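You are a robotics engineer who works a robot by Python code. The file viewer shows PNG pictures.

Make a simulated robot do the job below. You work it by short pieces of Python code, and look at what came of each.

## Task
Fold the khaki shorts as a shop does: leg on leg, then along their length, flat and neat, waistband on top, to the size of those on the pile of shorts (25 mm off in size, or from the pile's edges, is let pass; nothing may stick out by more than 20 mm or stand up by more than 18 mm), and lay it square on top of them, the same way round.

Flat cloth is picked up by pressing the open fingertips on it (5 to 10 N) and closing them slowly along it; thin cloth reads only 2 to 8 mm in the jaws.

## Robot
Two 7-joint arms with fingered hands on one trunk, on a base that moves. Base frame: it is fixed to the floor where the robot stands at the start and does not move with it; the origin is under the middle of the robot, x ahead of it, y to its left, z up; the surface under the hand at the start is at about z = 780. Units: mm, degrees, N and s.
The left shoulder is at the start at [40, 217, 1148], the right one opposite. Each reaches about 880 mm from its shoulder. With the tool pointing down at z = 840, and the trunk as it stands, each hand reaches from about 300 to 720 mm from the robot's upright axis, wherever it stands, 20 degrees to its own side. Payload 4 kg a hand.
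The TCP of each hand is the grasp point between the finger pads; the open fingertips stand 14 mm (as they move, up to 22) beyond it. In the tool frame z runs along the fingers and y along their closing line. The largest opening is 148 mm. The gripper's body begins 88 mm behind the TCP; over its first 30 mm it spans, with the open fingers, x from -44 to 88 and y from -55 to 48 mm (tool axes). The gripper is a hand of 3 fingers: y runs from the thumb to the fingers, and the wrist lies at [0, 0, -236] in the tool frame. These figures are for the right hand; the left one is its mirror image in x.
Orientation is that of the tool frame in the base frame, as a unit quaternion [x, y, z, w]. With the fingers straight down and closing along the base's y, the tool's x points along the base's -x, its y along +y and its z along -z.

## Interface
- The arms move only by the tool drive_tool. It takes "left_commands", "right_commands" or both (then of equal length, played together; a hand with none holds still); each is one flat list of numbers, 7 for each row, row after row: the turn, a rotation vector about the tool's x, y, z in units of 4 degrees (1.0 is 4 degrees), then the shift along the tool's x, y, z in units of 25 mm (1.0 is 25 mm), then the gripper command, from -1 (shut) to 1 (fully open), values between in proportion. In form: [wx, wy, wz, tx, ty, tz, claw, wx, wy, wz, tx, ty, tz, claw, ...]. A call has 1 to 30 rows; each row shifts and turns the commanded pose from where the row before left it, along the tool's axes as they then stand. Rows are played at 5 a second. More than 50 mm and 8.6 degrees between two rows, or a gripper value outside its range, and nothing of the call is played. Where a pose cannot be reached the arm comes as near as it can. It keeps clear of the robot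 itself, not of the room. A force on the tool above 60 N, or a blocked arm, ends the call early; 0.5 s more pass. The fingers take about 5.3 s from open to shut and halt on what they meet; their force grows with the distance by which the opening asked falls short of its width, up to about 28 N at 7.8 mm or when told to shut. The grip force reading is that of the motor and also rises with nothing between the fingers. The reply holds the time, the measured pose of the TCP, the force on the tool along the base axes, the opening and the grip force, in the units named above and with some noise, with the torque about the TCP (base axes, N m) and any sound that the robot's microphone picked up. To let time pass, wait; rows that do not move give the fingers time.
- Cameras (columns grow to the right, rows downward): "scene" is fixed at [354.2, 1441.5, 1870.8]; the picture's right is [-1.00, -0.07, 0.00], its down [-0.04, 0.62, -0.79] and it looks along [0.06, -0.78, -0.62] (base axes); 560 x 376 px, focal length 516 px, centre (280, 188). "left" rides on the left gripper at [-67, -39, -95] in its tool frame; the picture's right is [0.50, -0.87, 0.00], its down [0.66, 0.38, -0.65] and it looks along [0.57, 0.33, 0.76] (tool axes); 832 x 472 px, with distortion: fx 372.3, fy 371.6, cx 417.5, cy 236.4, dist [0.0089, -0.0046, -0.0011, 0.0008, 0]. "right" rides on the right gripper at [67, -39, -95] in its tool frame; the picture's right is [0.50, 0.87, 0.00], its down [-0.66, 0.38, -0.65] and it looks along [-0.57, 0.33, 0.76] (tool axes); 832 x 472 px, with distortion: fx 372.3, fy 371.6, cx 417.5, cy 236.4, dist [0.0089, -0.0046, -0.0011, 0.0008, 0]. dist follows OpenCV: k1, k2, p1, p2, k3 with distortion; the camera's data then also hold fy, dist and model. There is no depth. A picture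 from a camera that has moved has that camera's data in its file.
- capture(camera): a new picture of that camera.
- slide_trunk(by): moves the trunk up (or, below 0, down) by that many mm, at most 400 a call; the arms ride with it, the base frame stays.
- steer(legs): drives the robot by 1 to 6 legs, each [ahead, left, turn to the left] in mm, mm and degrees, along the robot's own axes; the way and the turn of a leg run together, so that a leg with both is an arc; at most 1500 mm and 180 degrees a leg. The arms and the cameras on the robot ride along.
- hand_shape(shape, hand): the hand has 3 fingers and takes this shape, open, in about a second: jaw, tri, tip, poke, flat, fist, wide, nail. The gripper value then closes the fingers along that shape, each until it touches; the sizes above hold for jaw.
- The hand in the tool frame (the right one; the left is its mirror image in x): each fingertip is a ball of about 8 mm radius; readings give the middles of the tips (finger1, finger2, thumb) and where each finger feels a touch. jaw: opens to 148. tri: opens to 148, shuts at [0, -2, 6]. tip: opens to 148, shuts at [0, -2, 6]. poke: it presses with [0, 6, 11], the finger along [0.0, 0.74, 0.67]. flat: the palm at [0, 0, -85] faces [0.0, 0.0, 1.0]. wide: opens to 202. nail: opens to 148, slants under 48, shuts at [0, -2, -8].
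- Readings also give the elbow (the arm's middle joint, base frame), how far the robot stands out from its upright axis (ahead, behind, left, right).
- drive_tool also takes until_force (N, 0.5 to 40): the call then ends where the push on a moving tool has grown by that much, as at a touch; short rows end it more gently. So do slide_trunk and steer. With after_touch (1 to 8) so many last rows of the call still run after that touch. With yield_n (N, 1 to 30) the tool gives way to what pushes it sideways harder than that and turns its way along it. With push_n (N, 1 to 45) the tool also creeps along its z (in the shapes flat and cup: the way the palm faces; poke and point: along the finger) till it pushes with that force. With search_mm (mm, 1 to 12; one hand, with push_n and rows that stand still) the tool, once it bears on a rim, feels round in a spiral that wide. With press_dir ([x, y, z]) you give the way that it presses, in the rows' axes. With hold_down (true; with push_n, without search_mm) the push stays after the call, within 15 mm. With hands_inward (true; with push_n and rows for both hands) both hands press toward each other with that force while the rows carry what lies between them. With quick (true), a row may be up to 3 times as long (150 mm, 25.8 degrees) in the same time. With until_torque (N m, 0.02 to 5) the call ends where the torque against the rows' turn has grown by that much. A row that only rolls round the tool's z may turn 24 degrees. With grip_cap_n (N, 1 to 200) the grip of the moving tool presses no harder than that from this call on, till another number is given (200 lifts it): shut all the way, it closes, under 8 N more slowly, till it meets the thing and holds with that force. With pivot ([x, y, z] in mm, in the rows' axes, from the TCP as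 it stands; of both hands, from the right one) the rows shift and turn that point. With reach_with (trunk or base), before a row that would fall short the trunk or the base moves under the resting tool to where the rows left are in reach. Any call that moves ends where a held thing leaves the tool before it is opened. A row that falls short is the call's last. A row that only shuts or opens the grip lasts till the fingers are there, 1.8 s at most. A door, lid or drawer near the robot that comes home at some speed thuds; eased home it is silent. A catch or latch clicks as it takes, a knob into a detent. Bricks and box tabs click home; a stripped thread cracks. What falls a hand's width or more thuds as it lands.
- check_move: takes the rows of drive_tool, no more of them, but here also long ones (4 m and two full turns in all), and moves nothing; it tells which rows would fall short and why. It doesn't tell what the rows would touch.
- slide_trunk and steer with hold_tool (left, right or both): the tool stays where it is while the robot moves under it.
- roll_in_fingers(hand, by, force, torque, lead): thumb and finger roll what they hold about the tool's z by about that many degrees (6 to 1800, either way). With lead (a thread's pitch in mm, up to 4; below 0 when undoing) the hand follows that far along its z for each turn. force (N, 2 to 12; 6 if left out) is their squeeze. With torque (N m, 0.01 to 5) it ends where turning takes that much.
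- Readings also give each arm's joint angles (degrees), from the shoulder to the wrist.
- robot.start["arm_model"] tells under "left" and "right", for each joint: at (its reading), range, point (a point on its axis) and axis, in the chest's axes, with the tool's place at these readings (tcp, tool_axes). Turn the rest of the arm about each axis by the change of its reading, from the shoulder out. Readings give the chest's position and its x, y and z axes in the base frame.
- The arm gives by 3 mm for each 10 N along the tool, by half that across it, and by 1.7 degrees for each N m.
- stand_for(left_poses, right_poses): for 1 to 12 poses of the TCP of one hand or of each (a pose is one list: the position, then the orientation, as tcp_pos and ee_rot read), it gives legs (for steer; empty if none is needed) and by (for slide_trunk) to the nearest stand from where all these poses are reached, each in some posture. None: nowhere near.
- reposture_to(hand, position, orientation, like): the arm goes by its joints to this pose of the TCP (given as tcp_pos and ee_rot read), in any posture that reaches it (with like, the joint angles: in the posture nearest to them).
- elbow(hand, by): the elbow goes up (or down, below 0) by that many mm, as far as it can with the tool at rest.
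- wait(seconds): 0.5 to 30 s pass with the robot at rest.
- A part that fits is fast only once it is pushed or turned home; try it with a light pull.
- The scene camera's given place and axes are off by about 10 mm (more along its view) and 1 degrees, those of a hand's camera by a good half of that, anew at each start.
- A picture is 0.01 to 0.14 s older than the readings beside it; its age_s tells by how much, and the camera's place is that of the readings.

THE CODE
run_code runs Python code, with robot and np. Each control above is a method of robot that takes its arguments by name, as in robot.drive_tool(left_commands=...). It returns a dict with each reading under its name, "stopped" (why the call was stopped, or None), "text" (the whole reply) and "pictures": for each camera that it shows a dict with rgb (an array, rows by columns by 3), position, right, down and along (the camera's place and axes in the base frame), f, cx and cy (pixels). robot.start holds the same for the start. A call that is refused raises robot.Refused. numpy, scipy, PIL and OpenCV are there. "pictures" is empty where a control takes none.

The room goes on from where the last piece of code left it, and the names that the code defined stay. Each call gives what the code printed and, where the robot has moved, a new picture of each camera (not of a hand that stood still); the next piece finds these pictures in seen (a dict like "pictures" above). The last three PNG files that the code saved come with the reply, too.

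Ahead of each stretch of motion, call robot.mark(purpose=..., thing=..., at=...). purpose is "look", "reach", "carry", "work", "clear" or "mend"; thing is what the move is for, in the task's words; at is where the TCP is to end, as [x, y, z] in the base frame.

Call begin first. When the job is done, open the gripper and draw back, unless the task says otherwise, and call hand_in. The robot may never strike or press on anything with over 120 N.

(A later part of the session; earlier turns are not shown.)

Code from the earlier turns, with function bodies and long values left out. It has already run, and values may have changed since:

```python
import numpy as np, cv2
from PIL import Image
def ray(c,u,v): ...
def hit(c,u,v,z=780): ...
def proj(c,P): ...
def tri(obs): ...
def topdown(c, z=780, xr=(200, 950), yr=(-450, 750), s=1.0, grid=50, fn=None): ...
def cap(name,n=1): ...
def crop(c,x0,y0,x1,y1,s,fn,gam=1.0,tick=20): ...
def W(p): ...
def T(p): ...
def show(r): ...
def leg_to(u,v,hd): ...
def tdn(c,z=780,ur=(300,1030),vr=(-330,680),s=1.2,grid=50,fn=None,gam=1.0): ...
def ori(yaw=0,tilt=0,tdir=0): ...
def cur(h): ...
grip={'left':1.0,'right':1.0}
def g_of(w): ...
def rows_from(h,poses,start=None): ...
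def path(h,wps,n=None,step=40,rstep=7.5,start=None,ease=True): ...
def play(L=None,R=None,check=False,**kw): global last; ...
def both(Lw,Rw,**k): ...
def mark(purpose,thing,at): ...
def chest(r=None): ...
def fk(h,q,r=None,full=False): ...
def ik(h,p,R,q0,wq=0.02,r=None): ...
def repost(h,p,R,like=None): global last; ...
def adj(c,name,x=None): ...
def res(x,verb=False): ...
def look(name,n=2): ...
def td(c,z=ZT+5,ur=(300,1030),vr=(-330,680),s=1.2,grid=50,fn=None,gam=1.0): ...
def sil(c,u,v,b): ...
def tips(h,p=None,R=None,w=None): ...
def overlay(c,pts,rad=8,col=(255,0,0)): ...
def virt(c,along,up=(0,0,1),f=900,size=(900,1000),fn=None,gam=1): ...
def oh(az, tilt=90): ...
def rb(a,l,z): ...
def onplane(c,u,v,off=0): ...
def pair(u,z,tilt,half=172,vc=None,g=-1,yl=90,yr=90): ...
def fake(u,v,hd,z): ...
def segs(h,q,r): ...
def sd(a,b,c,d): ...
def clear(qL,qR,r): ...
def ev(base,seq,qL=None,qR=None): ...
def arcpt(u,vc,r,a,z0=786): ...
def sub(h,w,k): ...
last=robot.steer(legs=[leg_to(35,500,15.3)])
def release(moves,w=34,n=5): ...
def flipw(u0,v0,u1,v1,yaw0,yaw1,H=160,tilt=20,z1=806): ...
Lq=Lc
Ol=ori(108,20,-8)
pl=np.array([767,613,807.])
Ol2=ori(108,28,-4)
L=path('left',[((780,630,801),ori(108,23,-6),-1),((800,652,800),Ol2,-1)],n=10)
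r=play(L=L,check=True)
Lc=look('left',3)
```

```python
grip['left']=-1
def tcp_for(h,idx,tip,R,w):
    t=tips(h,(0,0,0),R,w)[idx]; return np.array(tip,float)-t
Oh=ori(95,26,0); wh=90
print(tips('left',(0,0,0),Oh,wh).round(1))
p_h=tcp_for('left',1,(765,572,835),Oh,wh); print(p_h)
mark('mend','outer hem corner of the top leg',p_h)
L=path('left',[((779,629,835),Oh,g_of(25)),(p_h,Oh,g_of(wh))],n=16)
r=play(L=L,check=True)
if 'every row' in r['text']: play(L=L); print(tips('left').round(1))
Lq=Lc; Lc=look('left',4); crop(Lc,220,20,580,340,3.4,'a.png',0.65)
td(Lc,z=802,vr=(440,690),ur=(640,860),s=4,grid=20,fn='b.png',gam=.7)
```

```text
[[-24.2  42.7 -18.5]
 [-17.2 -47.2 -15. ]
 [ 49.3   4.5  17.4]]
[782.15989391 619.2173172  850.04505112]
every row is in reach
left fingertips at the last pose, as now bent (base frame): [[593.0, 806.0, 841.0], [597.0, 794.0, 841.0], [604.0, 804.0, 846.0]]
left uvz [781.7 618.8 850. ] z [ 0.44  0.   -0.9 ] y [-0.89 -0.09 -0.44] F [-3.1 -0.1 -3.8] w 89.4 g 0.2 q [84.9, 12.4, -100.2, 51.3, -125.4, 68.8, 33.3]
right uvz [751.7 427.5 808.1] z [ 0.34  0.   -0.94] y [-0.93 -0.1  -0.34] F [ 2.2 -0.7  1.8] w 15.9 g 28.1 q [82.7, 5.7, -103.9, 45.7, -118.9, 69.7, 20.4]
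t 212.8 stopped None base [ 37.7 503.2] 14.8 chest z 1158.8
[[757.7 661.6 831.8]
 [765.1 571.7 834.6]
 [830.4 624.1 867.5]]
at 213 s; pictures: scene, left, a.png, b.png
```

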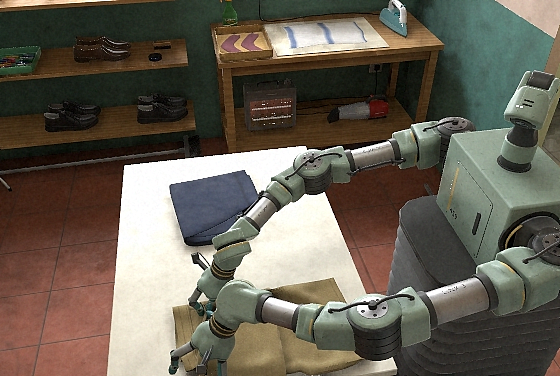

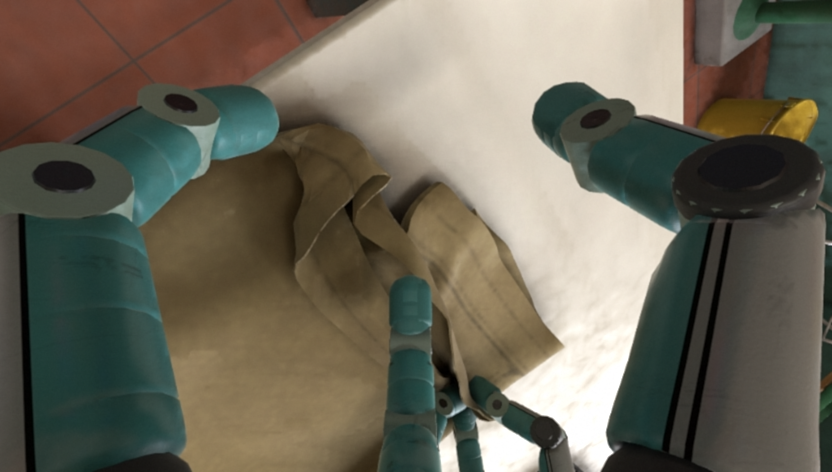

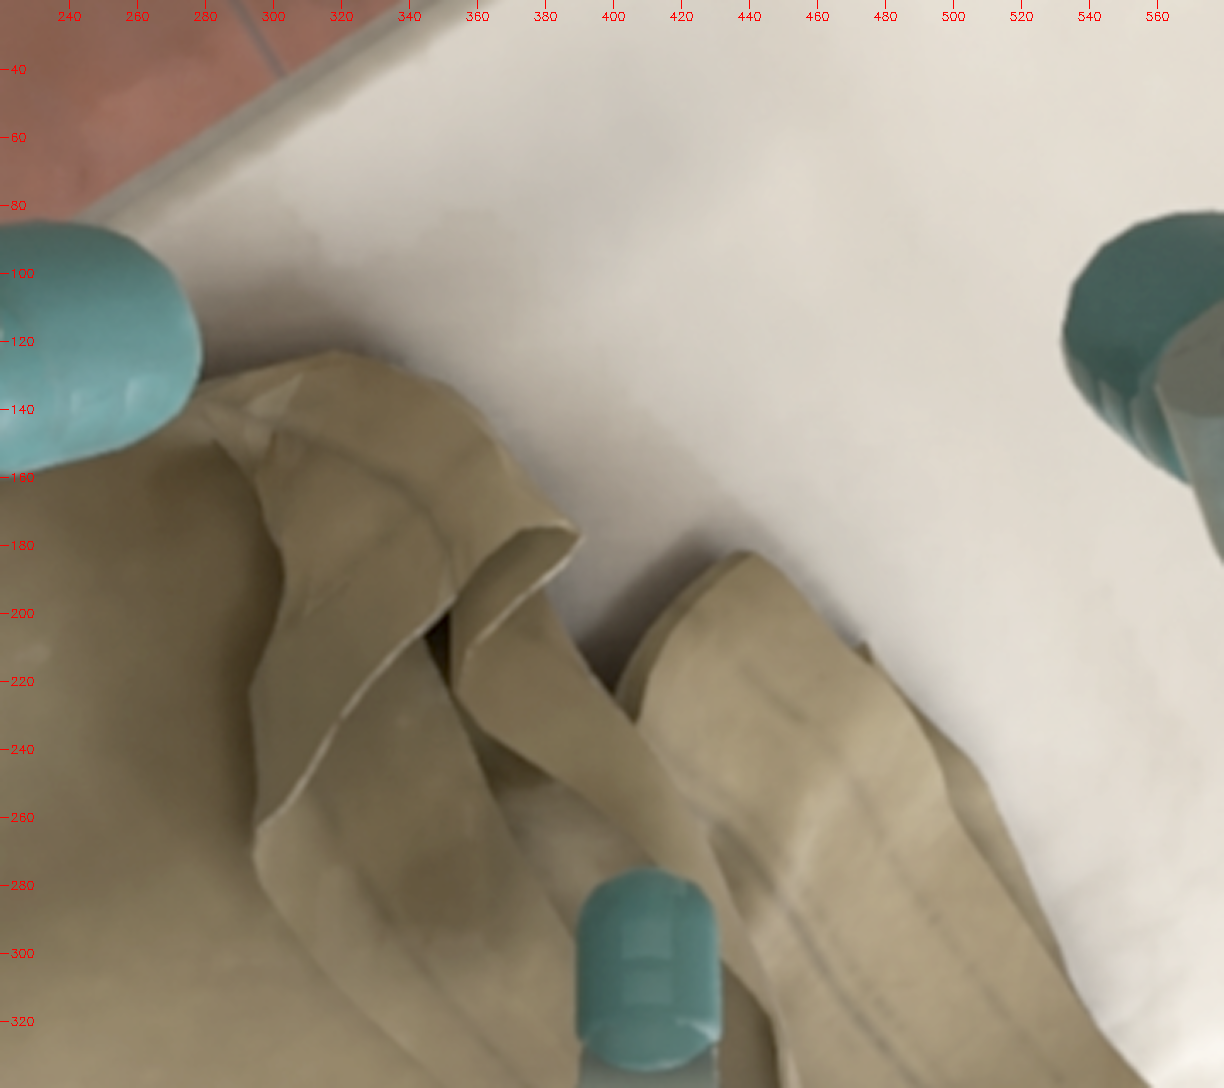

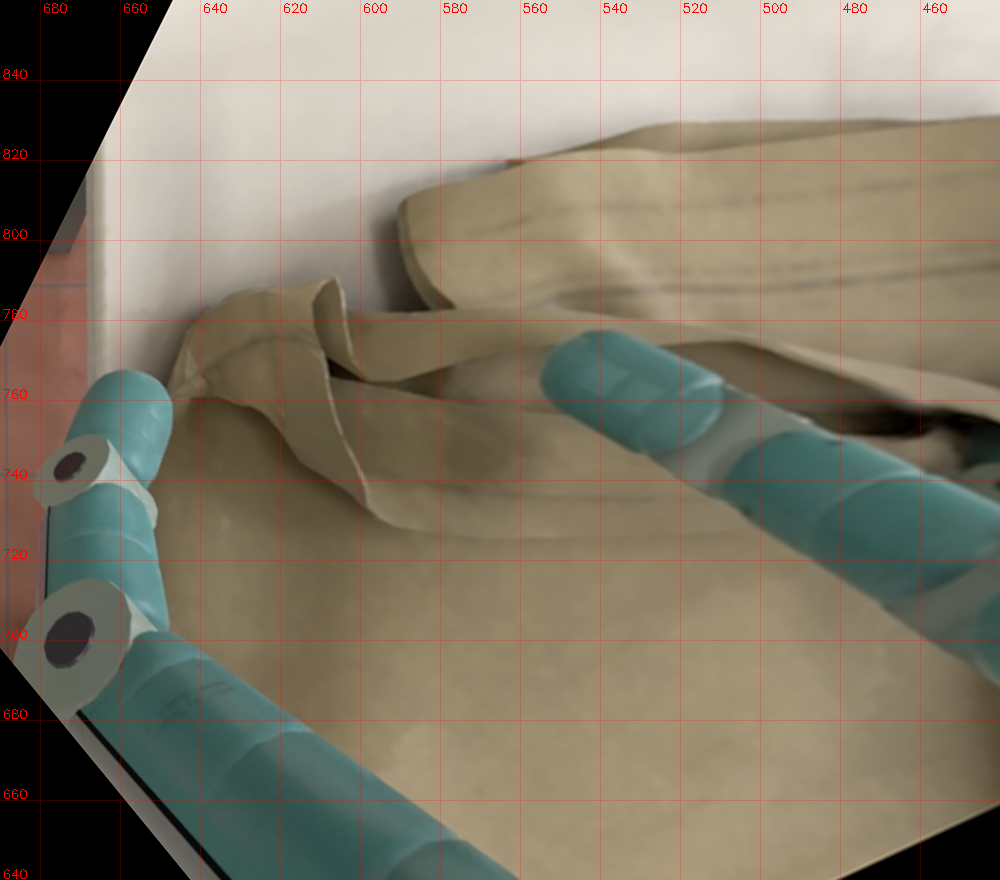

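```python
g=g_of(wh)
L=path('left',[(tcp_for('left',1,(762,570,798),Oh,wh),Oh,g)],n=4)
L+=path('left',[(tcp_for('left',1,(765,610,797),Oh,wh),Oh,g),(tcp_for('left',1,(776,660,798),Oh,wh),Oh,g)],n=10,start=L[-1][:2])
r=play(L=L,check=True)
if 'every row' in r['text']: play(L=L); print(tips('left').round(1))
Lq=Lc; Lc=look('left',4); crop(Lc,220,150,620,472,3.2,'a.png',0.65)
```

```text
every row is in reach
left fingertips at the last pose, as now bent (base frame): [[549.0, 925.0, 795.0], [579.0, 839.0, 798.0], [631.0, 906.0, 831.0]]
left uvz [793.8 705.9 813.1] z [ 0.43 -0.01 -0.9 ] y [-0.9  -0.08 -0.43] F [-4.3 -4.9 -2.6] w 92.3 g 0.0 q [80.4, 18.0, -97.4, 44.2, -119.9, 62.7, 21.0]
right uvz [751.5 429.3 808.4] z [ 0.34  0.   -0.94] y [-0.93 -0.11 -0.34] F [2.7 2.6 1.4] w 15.9 g 28.2 q [82.7, 5.6, -103.9, 45.7, -118.8, 69.6, 20.4]
t 216.3 stopped None base [ 37.7 503.1] 14.8 chest z 1158.8
[[770.  749.  795. ]
 [774.8 653.5 798.5]
 [843.5 710.3 830.5]]
at 216 s; pictures: scene, left, a.png
```

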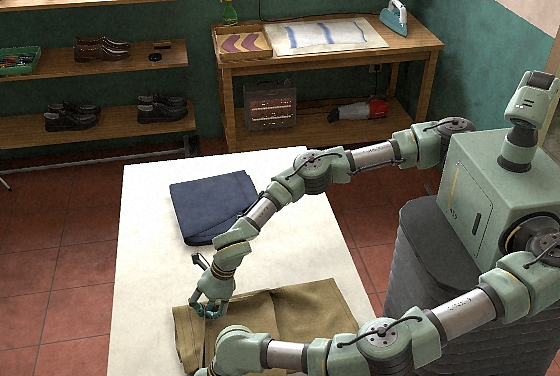

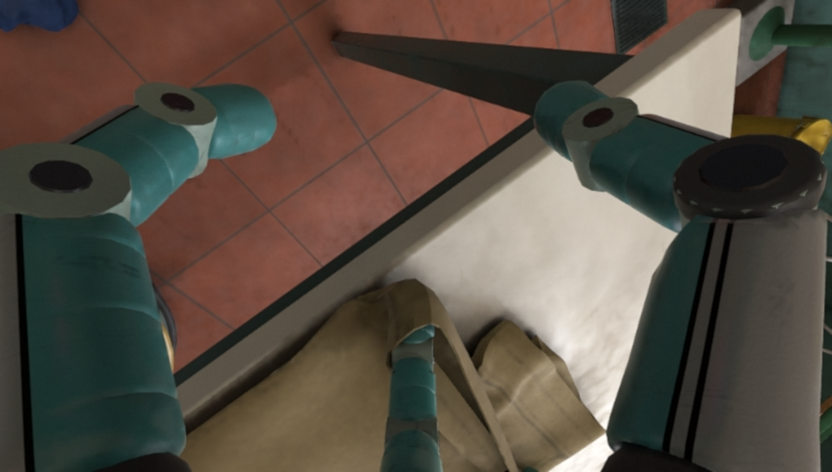

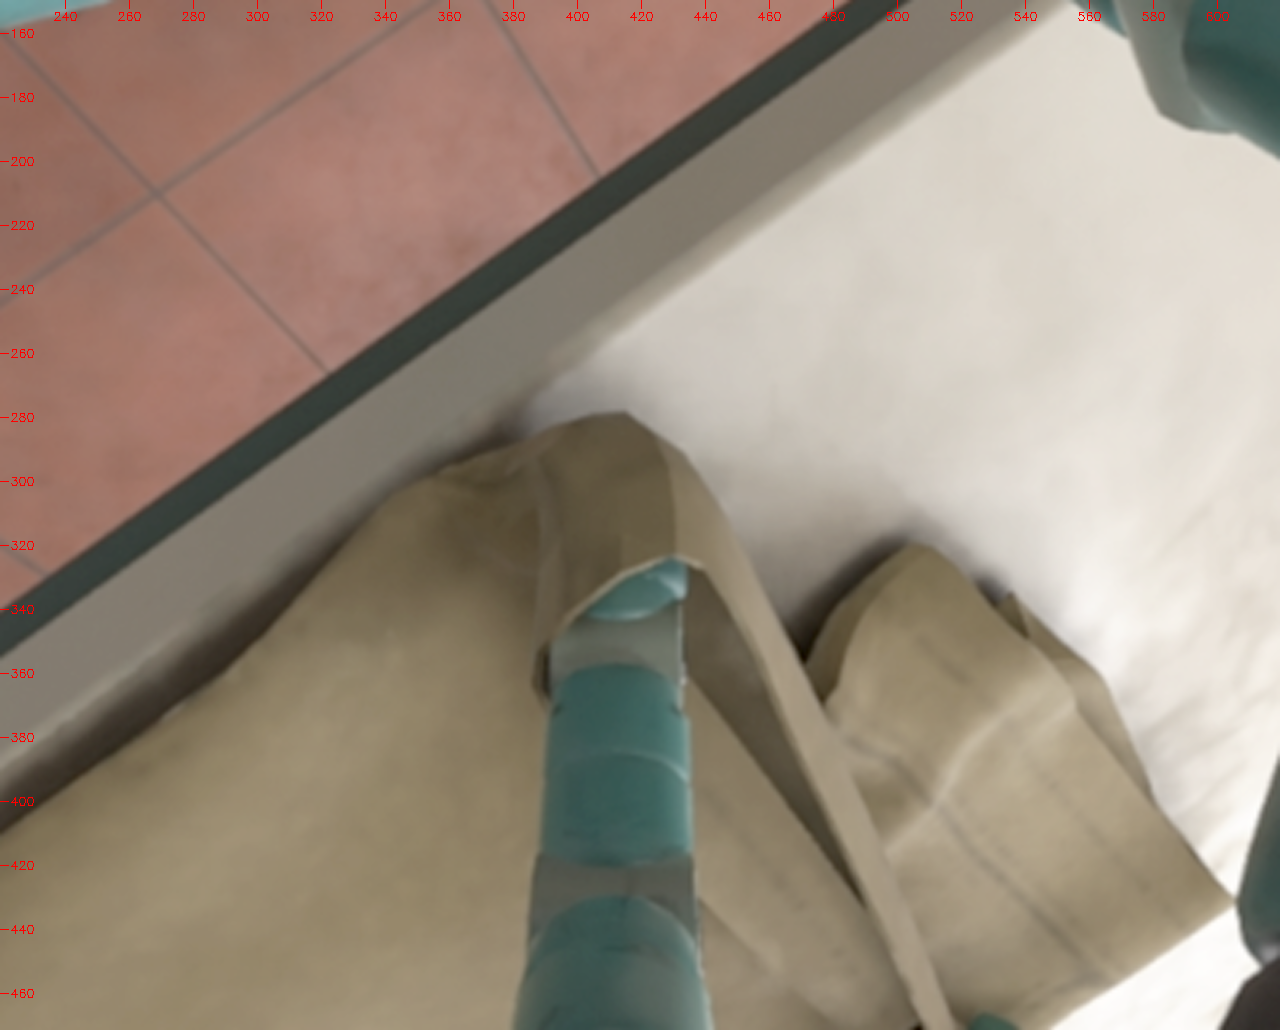

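```python
Rc=look('right',3); SC=look('scene',4)
crop(Rc,200,100,560,472,3,'a.png',0.65)
td(SC,z=792,fn='b.png',vr=(330,700),ur=(330,880),s=1.9)
```

```text
at 216 s; pictures: a.png, b.png
```

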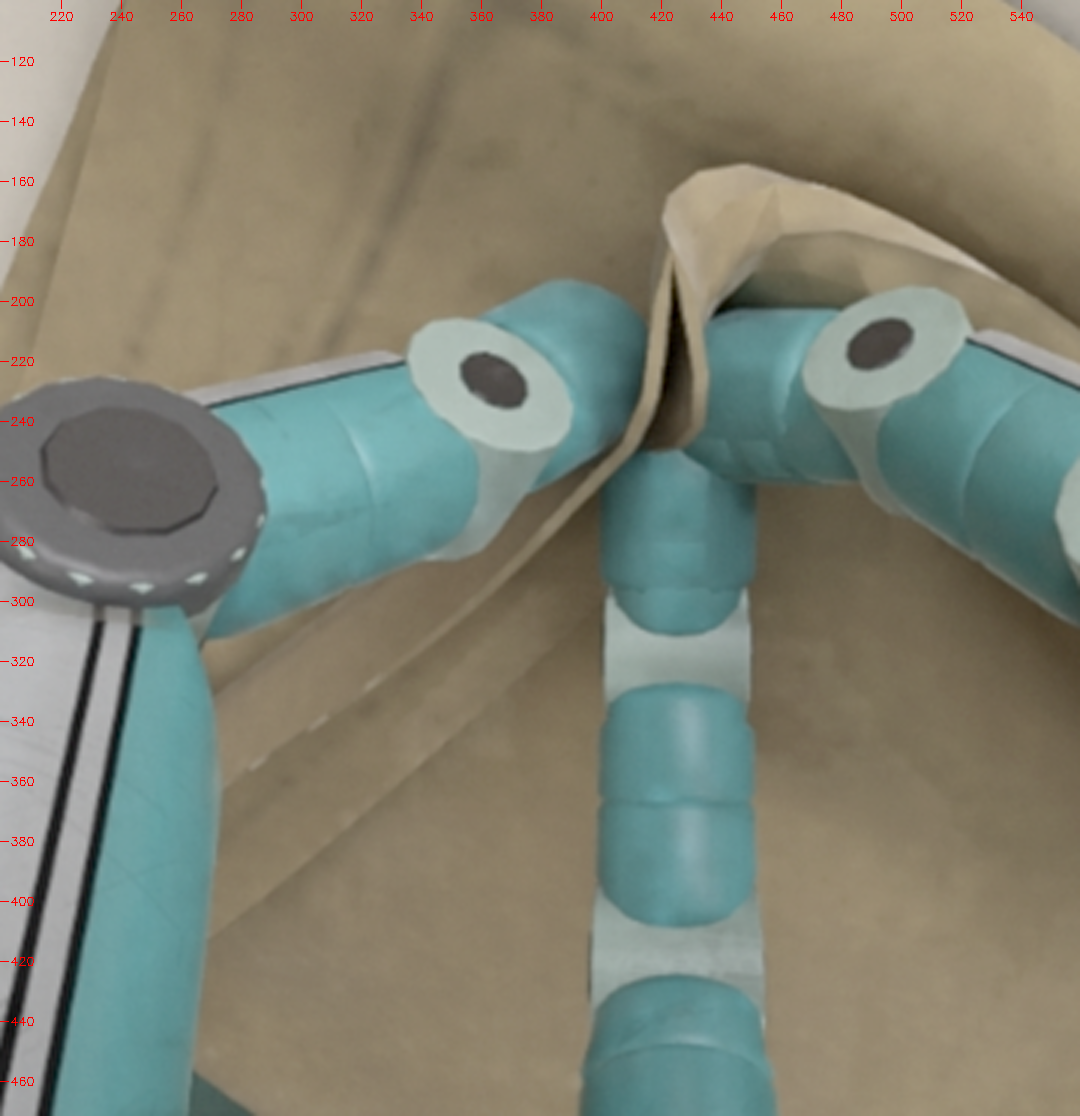

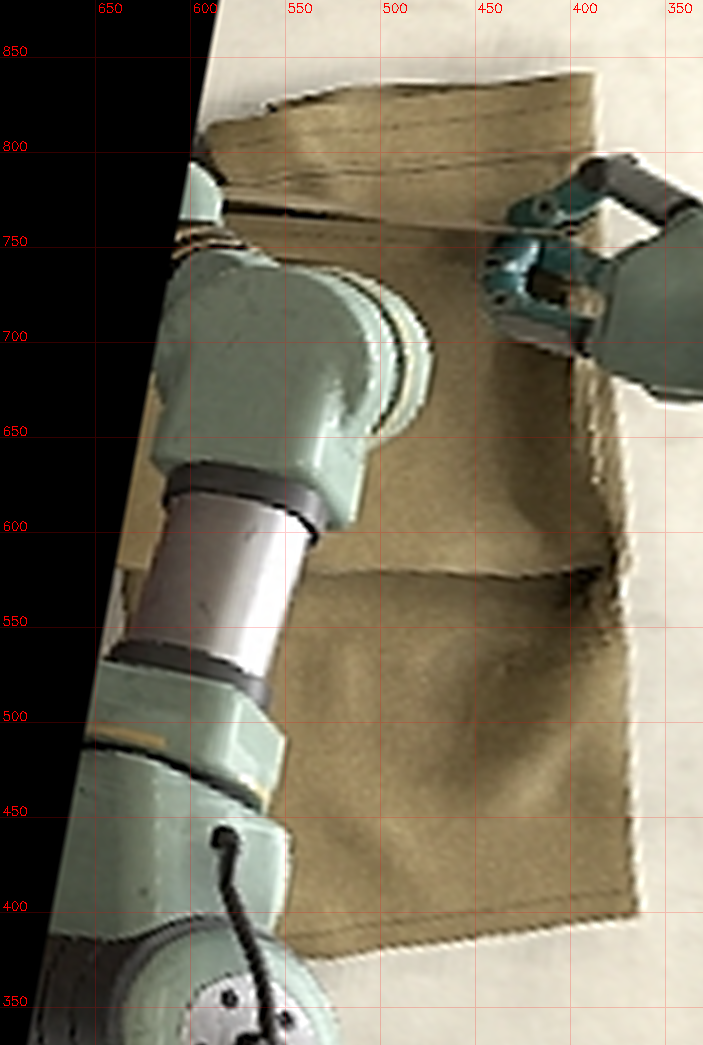

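```python
Or=ori(96,20,0); g=g_of(wh)
def hk(u,v,z): return (tcp_for('left',1,(u,v,z),Oh,wh),Oh,g)
mark('mend','top leg of the khaki shorts',(640,424,945))
Lw=[hk(745,659,860),hk(695,657,920),hk(635,655,950)]
Rw=[((728,428,862),Or,-1),((685,425,918),Or,-1),((635,423,945),Or,-1)]
L=sub('left',Lw,3); Rr=sub('right',Rw,3)
r=play(L=L,R=Rr,check=True)
if 'every row' in r['text']: play(L=L,R=Rr); print(tips('left').round(1))
SC=look('scene',3)
```

```text
every row is in reach
left fingertips at the last pose, as now bent (base frame): [[413.0, 884.0, 946.0], [443.0, 792.0, 949.0], [495.0, 865.0, 983.0]]
right fingertips at the last pose, as now bent (base frame): [[502.0, 565.0, 943.0], [499.0, 575.0, 943.0], [515.0, 576.0, 946.0]]
left uvz [650.6 701.5 964.6] z [ 0.45  0.   -0.9 ] y [-0.89 -0.09 -0.44] F [-2.8 -7.3 -4. ] w 90.2 g 0.1 q [100.5, 39.3, -102.1, 101.1, -132.0, 84.6, 47.1]
right uvz [633.5 424.  945.1] z [ 0.34  0.   -0.94] y [-0.93 -0.1  -0.34] F [2.5 6.3 0. ] w 15.9 g 28.4 q [101.3, 21.6, -105.3, 93.6, -124.7, 85.2, 43.6]
t 218.8 stopped None base [ 37.7 503.2] 14.8 chest z 1158.8
[[626.8 744.5 946.4]
 [633.2 653.6 949. ]
 [700.1 706.1 982.7]]
at 219 s; pictures: scene, right, left
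```

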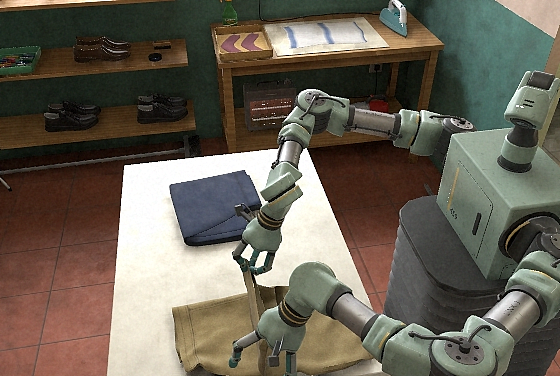

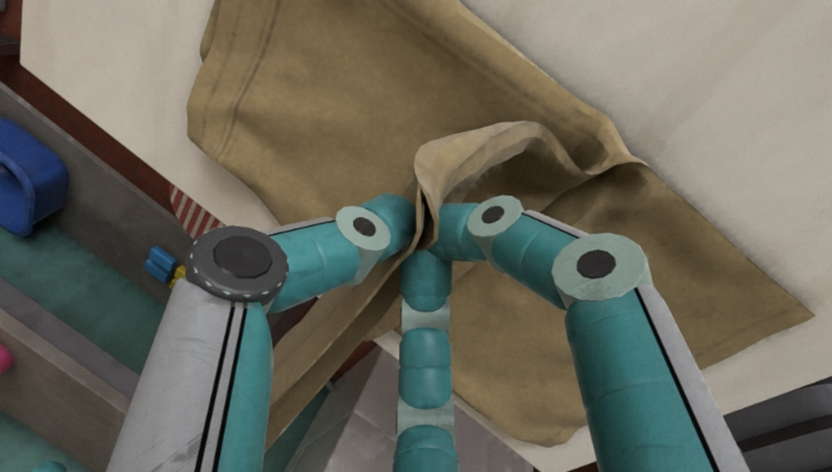

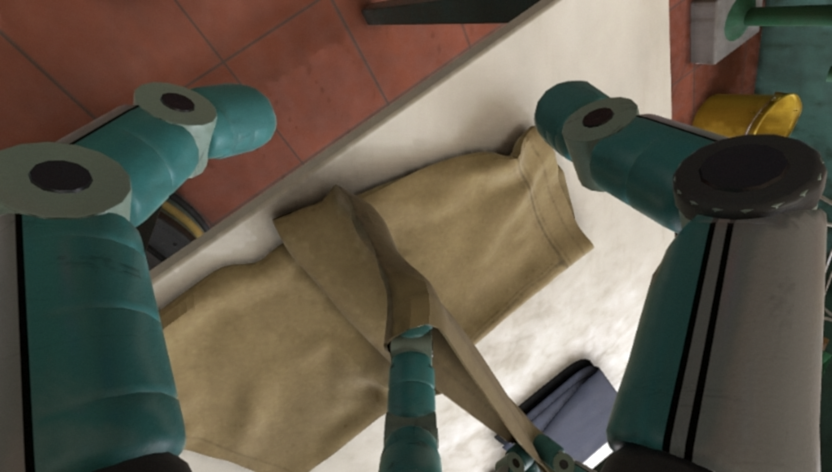

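```python
def hk2(u,z,pr,D=229.5):
    dv=np.sqrt(D**2-(u-pr[0])**2-(z-pr[2])**2); return hk(u,pr[1]+dv,z)
Rp_=[(595,422,955),(640,423,935),(690,425,890),(730,427,842),(748,428,808)]
Lp_=[(565,972),(620,950),(675,897),(722,842),(743,801)]
Lw=[hk2(u,z,p) for (u,z),p in zip(Lp_,Rp_)]; Rw=[(p,Or,-1) for p in Rp_]
L=sub('left',Lw,3); Rr=sub('right',Rw,3)
mark('mend','top leg of the khaki shorts',(748,428,808))
r=play(L=L,R=Rr,check=True)
if 'every row' in r['text']: play(L=L,R=Rr); print(tips('left').round(1))
SC=look('scene',3); Lc=look('left',2); Rc=look('right',2)
td(SC,z=792,fn='b.png',vr=(330,700),ur=(330,880),s=1.6)
Image.fromarray(np.hstack([crop(Lc,240,240,580,472,2.3,None,0.65),crop(Rc,200,240,540,472,2.3,None,0.65)])).save('a.png')
```

```text
every row is in reach
left fingertips at the last pose, as now bent (base frame): [[517.0, 915.0, 797.0], [547.0, 828.0, 802.0], [599.0, 897.0, 833.0]]
right fingertips at the last pose, as now bent (base frame): [[612.0, 598.0, 806.0], [609.0, 608.0, 805.0], [625.0, 609.0, 809.0]]
left uvz [759.9 704.5 816.8] z [ 0.43 -0.01 -0.9 ] y [-0.9  -0.09 -0.43] F [-3.  -5.2 -2.5] w 89.4 g 0.0 q [81.6, 24.9, -99.4, 61.5, -127.0, 64.7, 33.1]
right uvz [747.8 428.7 808.7] z [ 0.34  0.   -0.94] y [-0.94 -0.1  -0.34] F [1.2 4.  2.1] w 15.9 g 28.1 q [82.8, 6.3, -104.0, 47.4, -119.6, 70.0, 21.7]
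t 222.7 stopped None base [ 37.7 503.2] 14.8 chest z 1159.8
[[736.1 747.5 798.6]
 [741.9 657.2 802.2]
 [809.7 709.  834.3]]
at 223 s; pictures: scene, right, left, b.png, a.png
```

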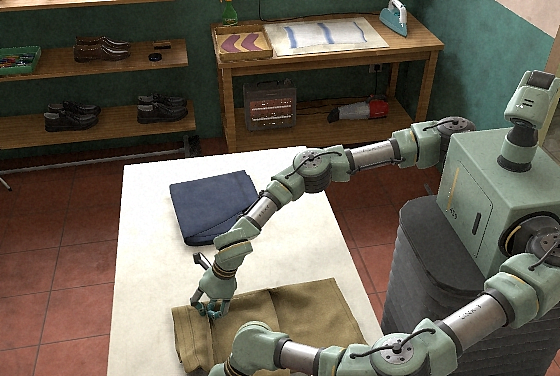

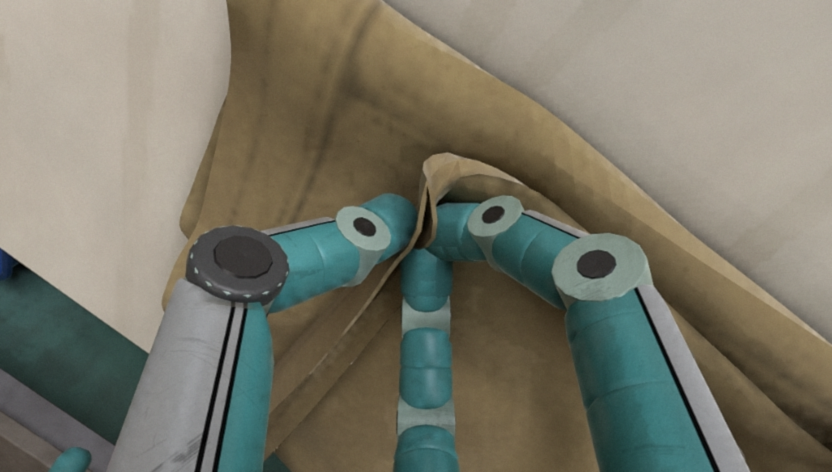

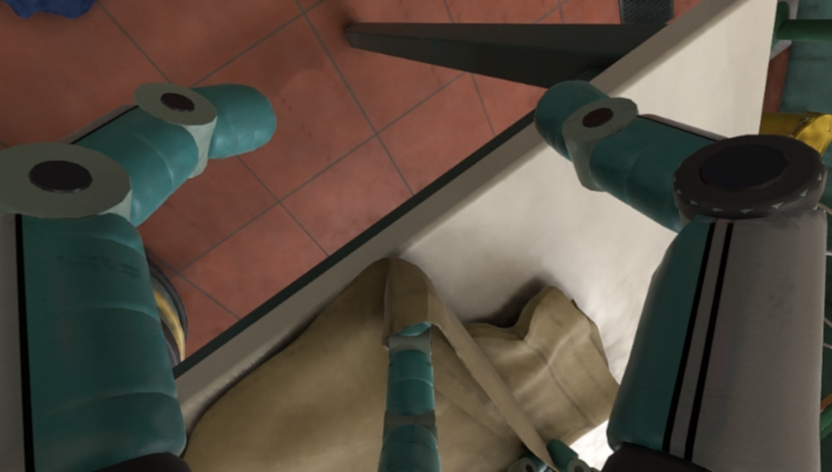

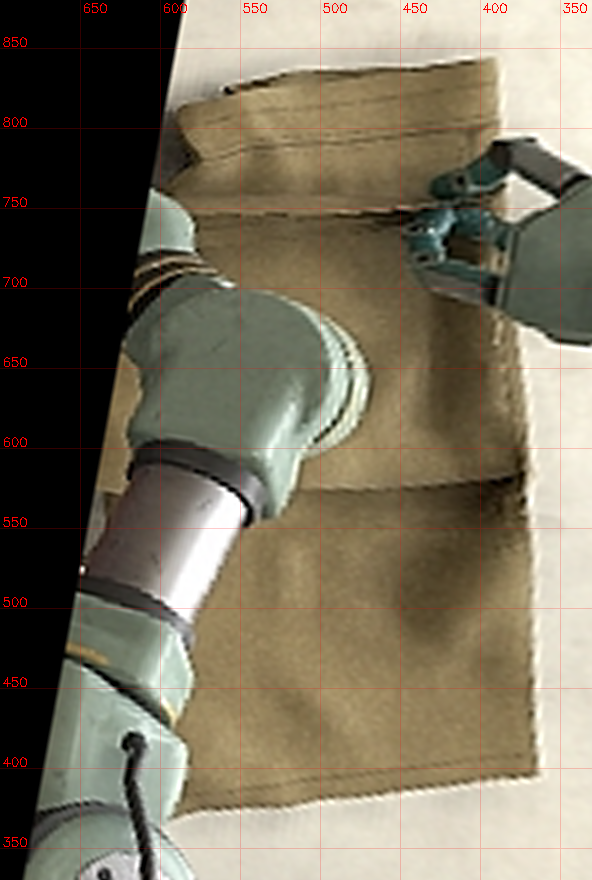

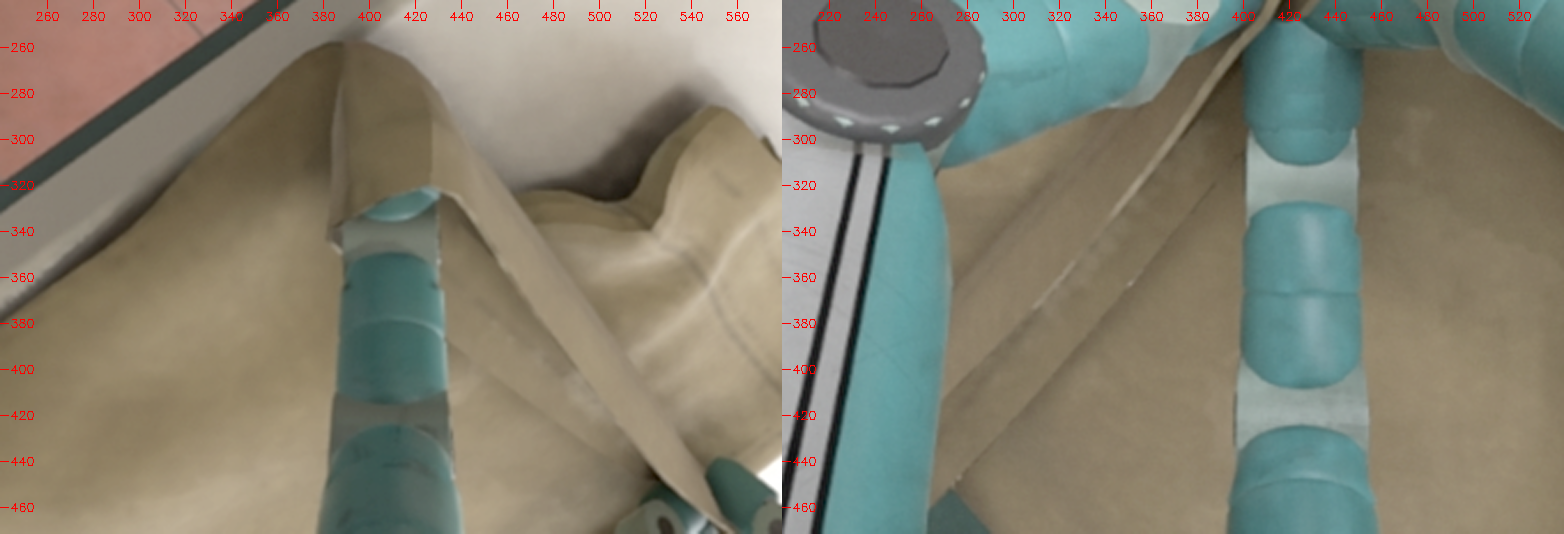

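```python
mark('clear','hem of the top leg',(800,428,850))
pr,_=cur('right'); pl,_=cur('left')
Rr=[(pr+[0,1,-1],Or,g_of(18)),(pr+[0,2,-1],Or,g_of(23)),(pr+[0,2,-1],Or,g_of(26)),(pr+[0,2,-1],Or,g_of(26))]
L=[hk(743,654,800),hk(743,652,799),hk(743,652,798),hk(743,652,798)]
grip['right']=g_of(26)
Rr+=path('right',[(pr+[24,2,0],ori(96,24,0)),(pr+[46,2,4],ori(96,28,0))],n=7,start=Rr[-1][:2])
L+=path('left',[hk(768,655,797),hk(792,657,800)],n=7,start=L[-1][:2])
Rr+=path('right',[(pr+[46,-5,40],ori(96,26,0),g_of(40)),((735,400,890),ori(85,14,0),g_of(54))],n=7,start=Rr[-1][:2])
L+=path('left',[(hk(795,657,840)[0],Oh,g_of(80)),((720,660,900),ori(110,12,0),g_of(60))],n=7,start=L[-1][:2])
r=play(L=L,R=Rr,check=True)
if 'every row' in r['text']: play(L=L,R=Rr)
SC=look('scene',3); Lc=look('left',2); Rc=look('right',2)
Image.fromarray(np.hstack([td(c,z=795,vr=(340,720),ur=(530,880),s=1.4,grid=50) for c in (SC,Lc,Rc)])).save('a.png')
```

```text
every row is in reach
left fingertips at the last pose, as now bent (base frame): [[479.0, 849.0, 885.0], [531.0, 774.0, 890.0], [568.0, 856.0, 903.0]]
right fingertips at the last pose, as now bent (base frame): [[605.0, 568.0, 887.0], [603.0, 578.0, 887.0], [620.0, 576.0, 889.0]]
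left uvz [720.6 661.9 898.4] z [ 0.21  0.01 -0.98] y [-0.92 -0.34 -0.2 ] F [-3.4 -0.2 -2.4] w 60.5 g 0.0 q [91.7, 20.0, -100.0, 60.3, -118.0, 87.4, 36.5]
right uvz [735.7 396.6 889.3] z [ 0.25 -0.   -0.97] y [-0.96  0.09 -0.25] F [ 2.9 -1.3  0.1] w 52.9 g 0.1 q [91.3, 11.3, -102.9, 52.5, -114.9, 82.7, 23.7]
t 227.9 stopped None base [ 37.7 503.2] 14.8 chest z 1159.8
at 228 s; pictures: scene, right, left, a.png
```

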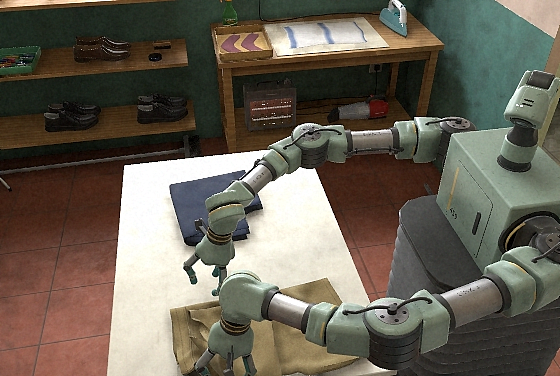

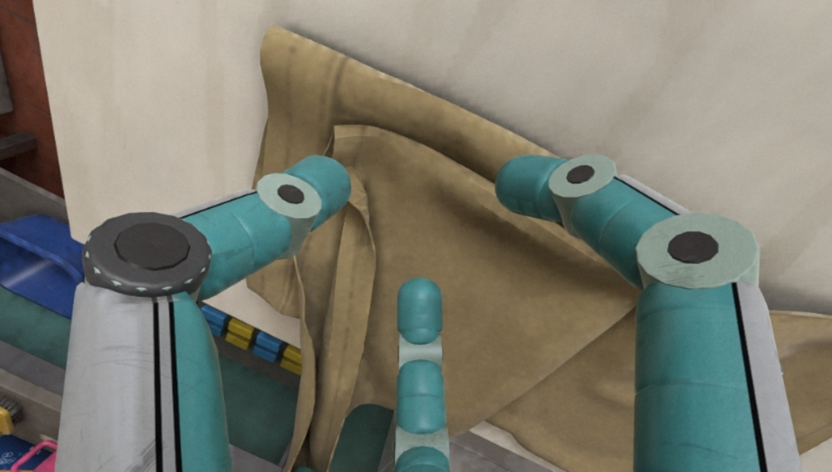

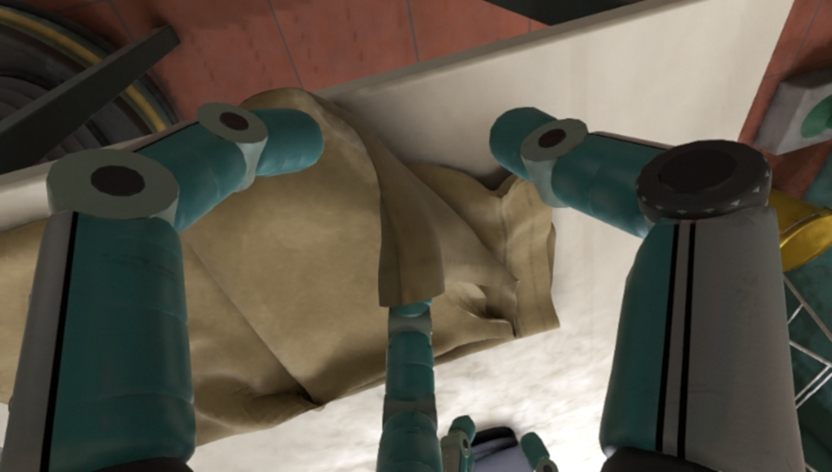

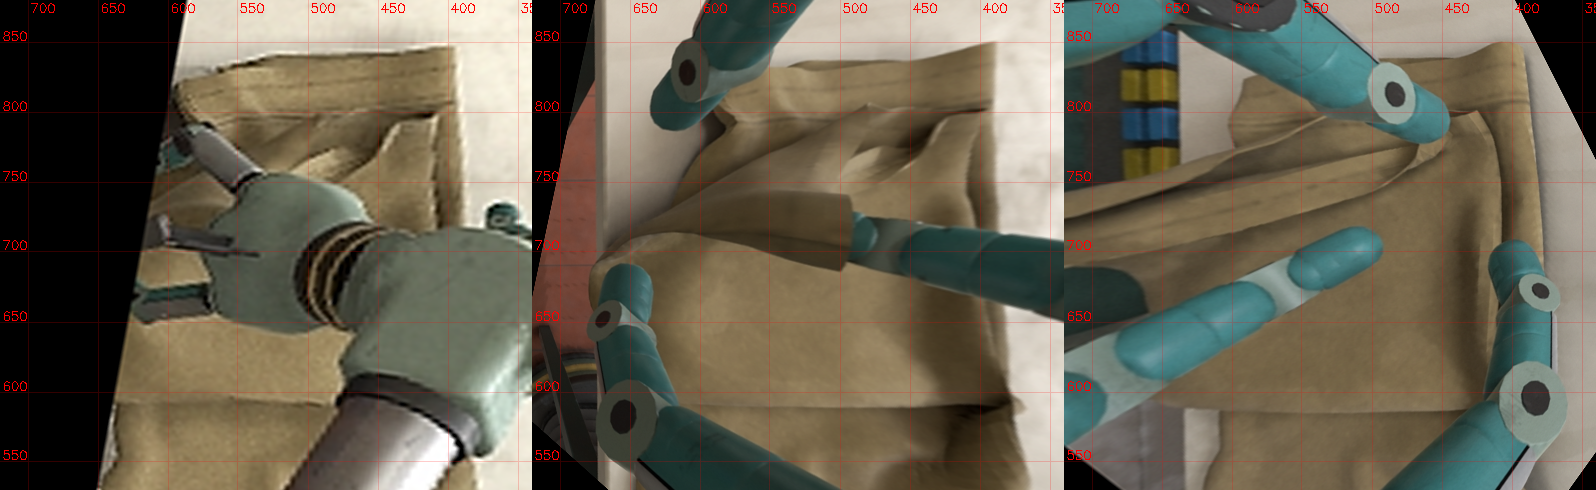

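```python
print(tri([(Rc,274,27),(Lc,558,326)]), tri([(Rc,335,126),(Lc,514,337)]))
Ot=ori(95,42,8)
def tc(u,v,zb): return (np.array([u-1,v,zb+15.]),Ot,-1)
mark('mend','waistband of the khaki shorts',(826,388,812))
Rr=path('right',[tc(826,420,835)],n=12); grip['right']=-1
Rr+=path('right',[tc(826,420,797)],n=4,start=Rr[-1][:2])
Rr+=path('right',[tc(827,389,797)],n=6,start=Rr[-1][:2])
r=play(R=Rr,check=True)
if 'every row' in r['text']: play(R=Rr)
Lc=look('left',2); td(Lc,z=790,vr=(340,700),ur=(560,880),s=2.6,grid=20,fn='a.png')
```

```text
(array([846.63041843, 393.69261608, 795.88152071]), [1.2297246652938756, 1.2297246652939509]) (array([796.30363582, 418.06842373, 808.60986369]), [0.7295381453193768, 0.7295381453193988])
every row is in reach
right fingertips at the last pose, as now bent (base frame): [[700.0, 559.0, 795.0], [679.0, 617.0, 796.0], [726.0, 600.0, 830.0]]
left uvz [720.6 661.7 898.3] z [ 0.21  0.01 -0.98] y [-0.92 -0.34 -0.2 ] F [-3.6 -0.5 -2.2] w 60.5 g 0.1 q [91.7, 20.0, -100.0, 60.3, -118.0, 87.4, 36.5]
right uvz [826.9 389.1 811.7] z [ 0.66  0.09 -0.75] y [-0.75 -0.05 -0.66] F [ 2.6 -0.3  0.2] w 0.0 g 28.1 q [77.0, 11.5, -98.8, 45.5, -132.4, 44.4, 36.1]
t 233.8 stopped None base [ 37.7 503.2] 14.8 chest z 1159.8
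at 234 s; pictures: scene, right, a.png
```

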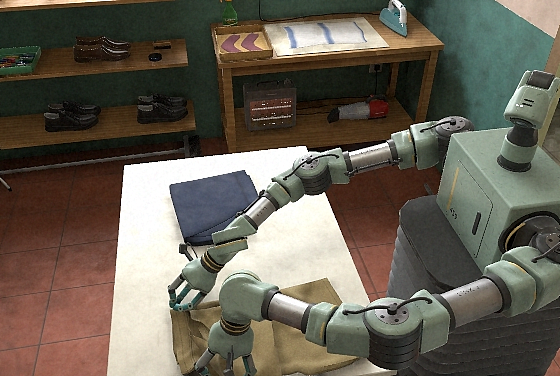

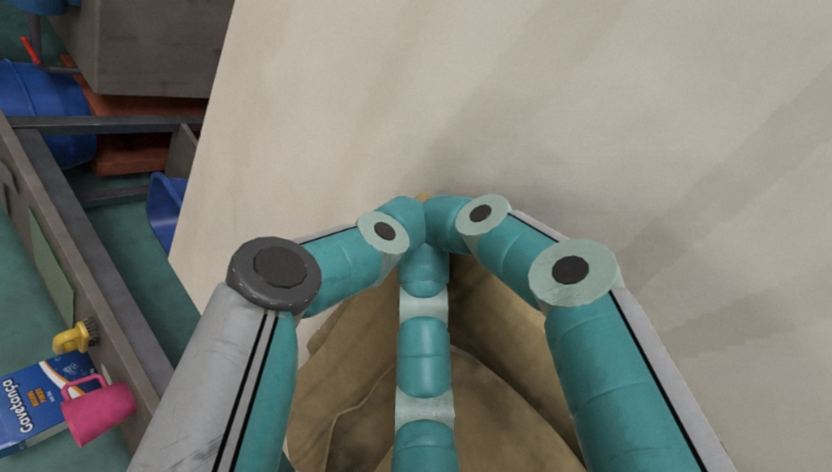

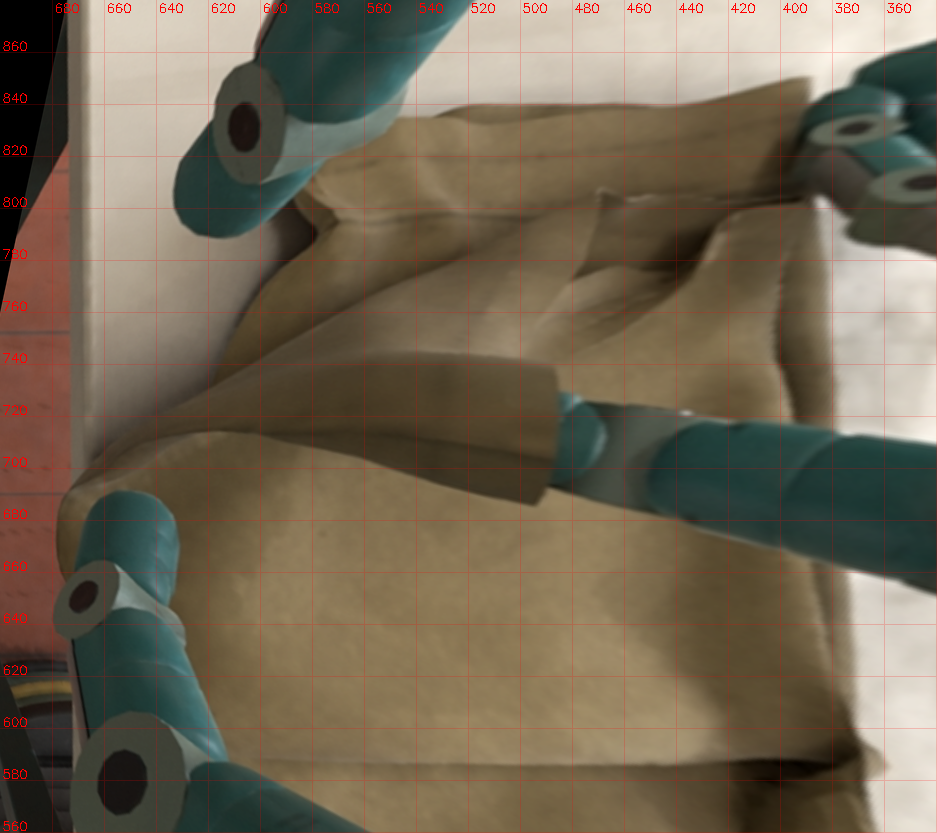

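```python
Rr=path('right',[tc(827,400,812),tc(827,432,810)],n=4)
Rr+=path('right',[tc(827,432,788)],n=3,start=Rr[-1][:2])
Rr+=path('right',[tc(828,403,788)],n=6,start=Rr[-1][:2])
play(R=Rr)
Lc=look('left',2); td(Lc,z=790,vr=(340,700),ur=(560,880),s=2.6,grid=20,fn='a.png')
```

```text
left uvz [720.6 661.7 898.3] z [ 0.21  0.01 -0.98] y [-0.92 -0.34 -0.2 ] F [-3.7  0.1 -1.9] w 60.5 g 0.1 q [91.7, 20.0, -100.0, 60.3, -118.0, 87.4, 36.5]
right uvz [827.4 403.4 803.2] z [ 0.66  0.1  -0.74] y [-0.74 -0.05 -0.67] F [ 2.2 -0.6  0.5] w 0.0 g 27.8 q [75.7, 9.4, -98.0, 43.0, -132.9, 43.0, 36.2]
t 236.7 stopped None base [ 37.7 503.2] 14.8 chest z 1159.8
at 237 s; pictures: scene, right, a.png
```

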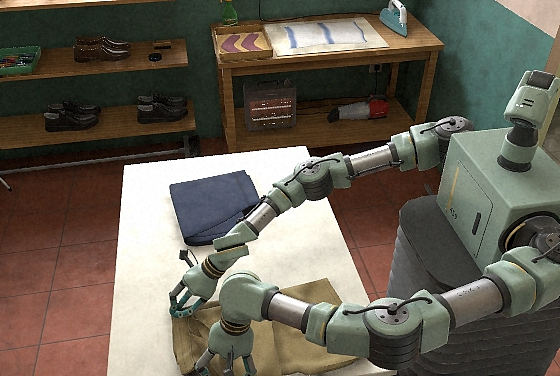

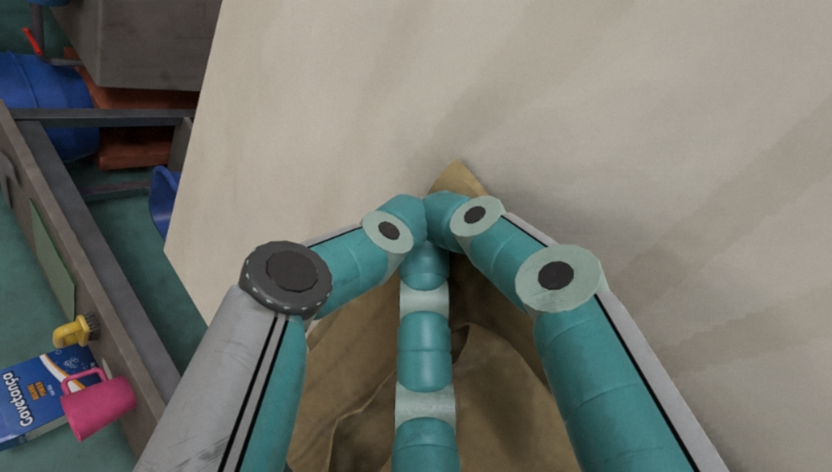

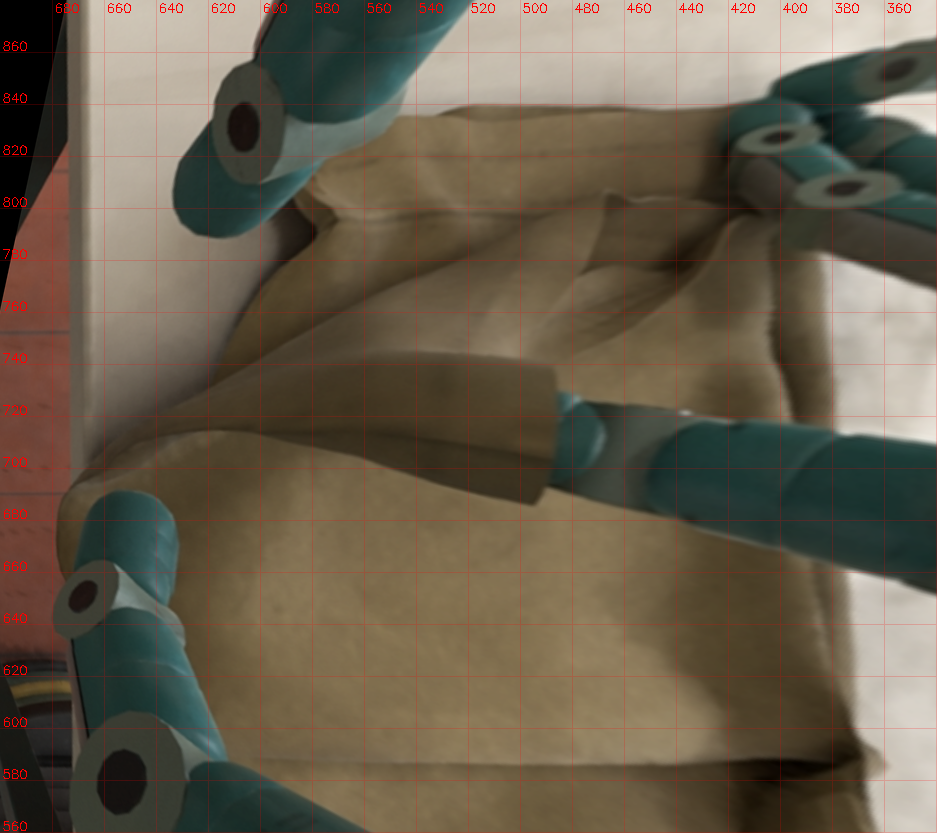

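```python
cs=look('scene',3); cl=look('left',2); cr=look('right',2)
print(cur('left')[0],cur('right')[0])
```

```text
[720.62475918 661.7367199  898.3       ] [827.40020354 403.39854138 803.2       ]
at 240 s; pictures: none, as the robot has not moved
```

```python
show(last)
print(cs['position'],cl['position'],cr['position'])
P=proj(cs,np.array([[330,680,780],[900,680,780],[330,300,780],[900,300,780]])); print(P)
crop(cs,130,60,400,300,4,'a.png',gam=0.8)
Image.fromarray(cl['rgb']).save('b.png'); Image.fromarray(cr['rgb']).save('c.png')
```

```text
left uvz [720.6 661.7 898.3] z [ 0.21  0.01 -0.98] y [-0.92 -0.34 -0.2 ] F [-3.7  0.1 -1.9] w 60.5 g 0.1 q [91.7, 20.0, -100.0, 60.3, -118.0, 87.4, 36.5]
right uvz [827.4 403.4 803.2] z [ 0.66  0.1  -0.74] y [-0.74 -0.05 -0.67] F [ 2.2 -0.6  0.5] w 0.0 g 27.8 q [75.7, 9.4, -98.0, 43.0, -132.9, 43.0, 36.2]
t 236.7 stopped None base [ 37.7 503.2] 14.8 chest z 1159.8
[ 714.35604657 1304.74198554 1879.03797779] [717.09095765 734.01536644 996.26165776] [804.665866   329.62313177 900.10604217]
[[394.64915513 376.12456393]
 [147.70608125 418.42584687]
 [349.04909454 260.58856703]
 [150.3953185  287.79225307]]
at 240 s; pictures: a.png, b.png, c.png
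```

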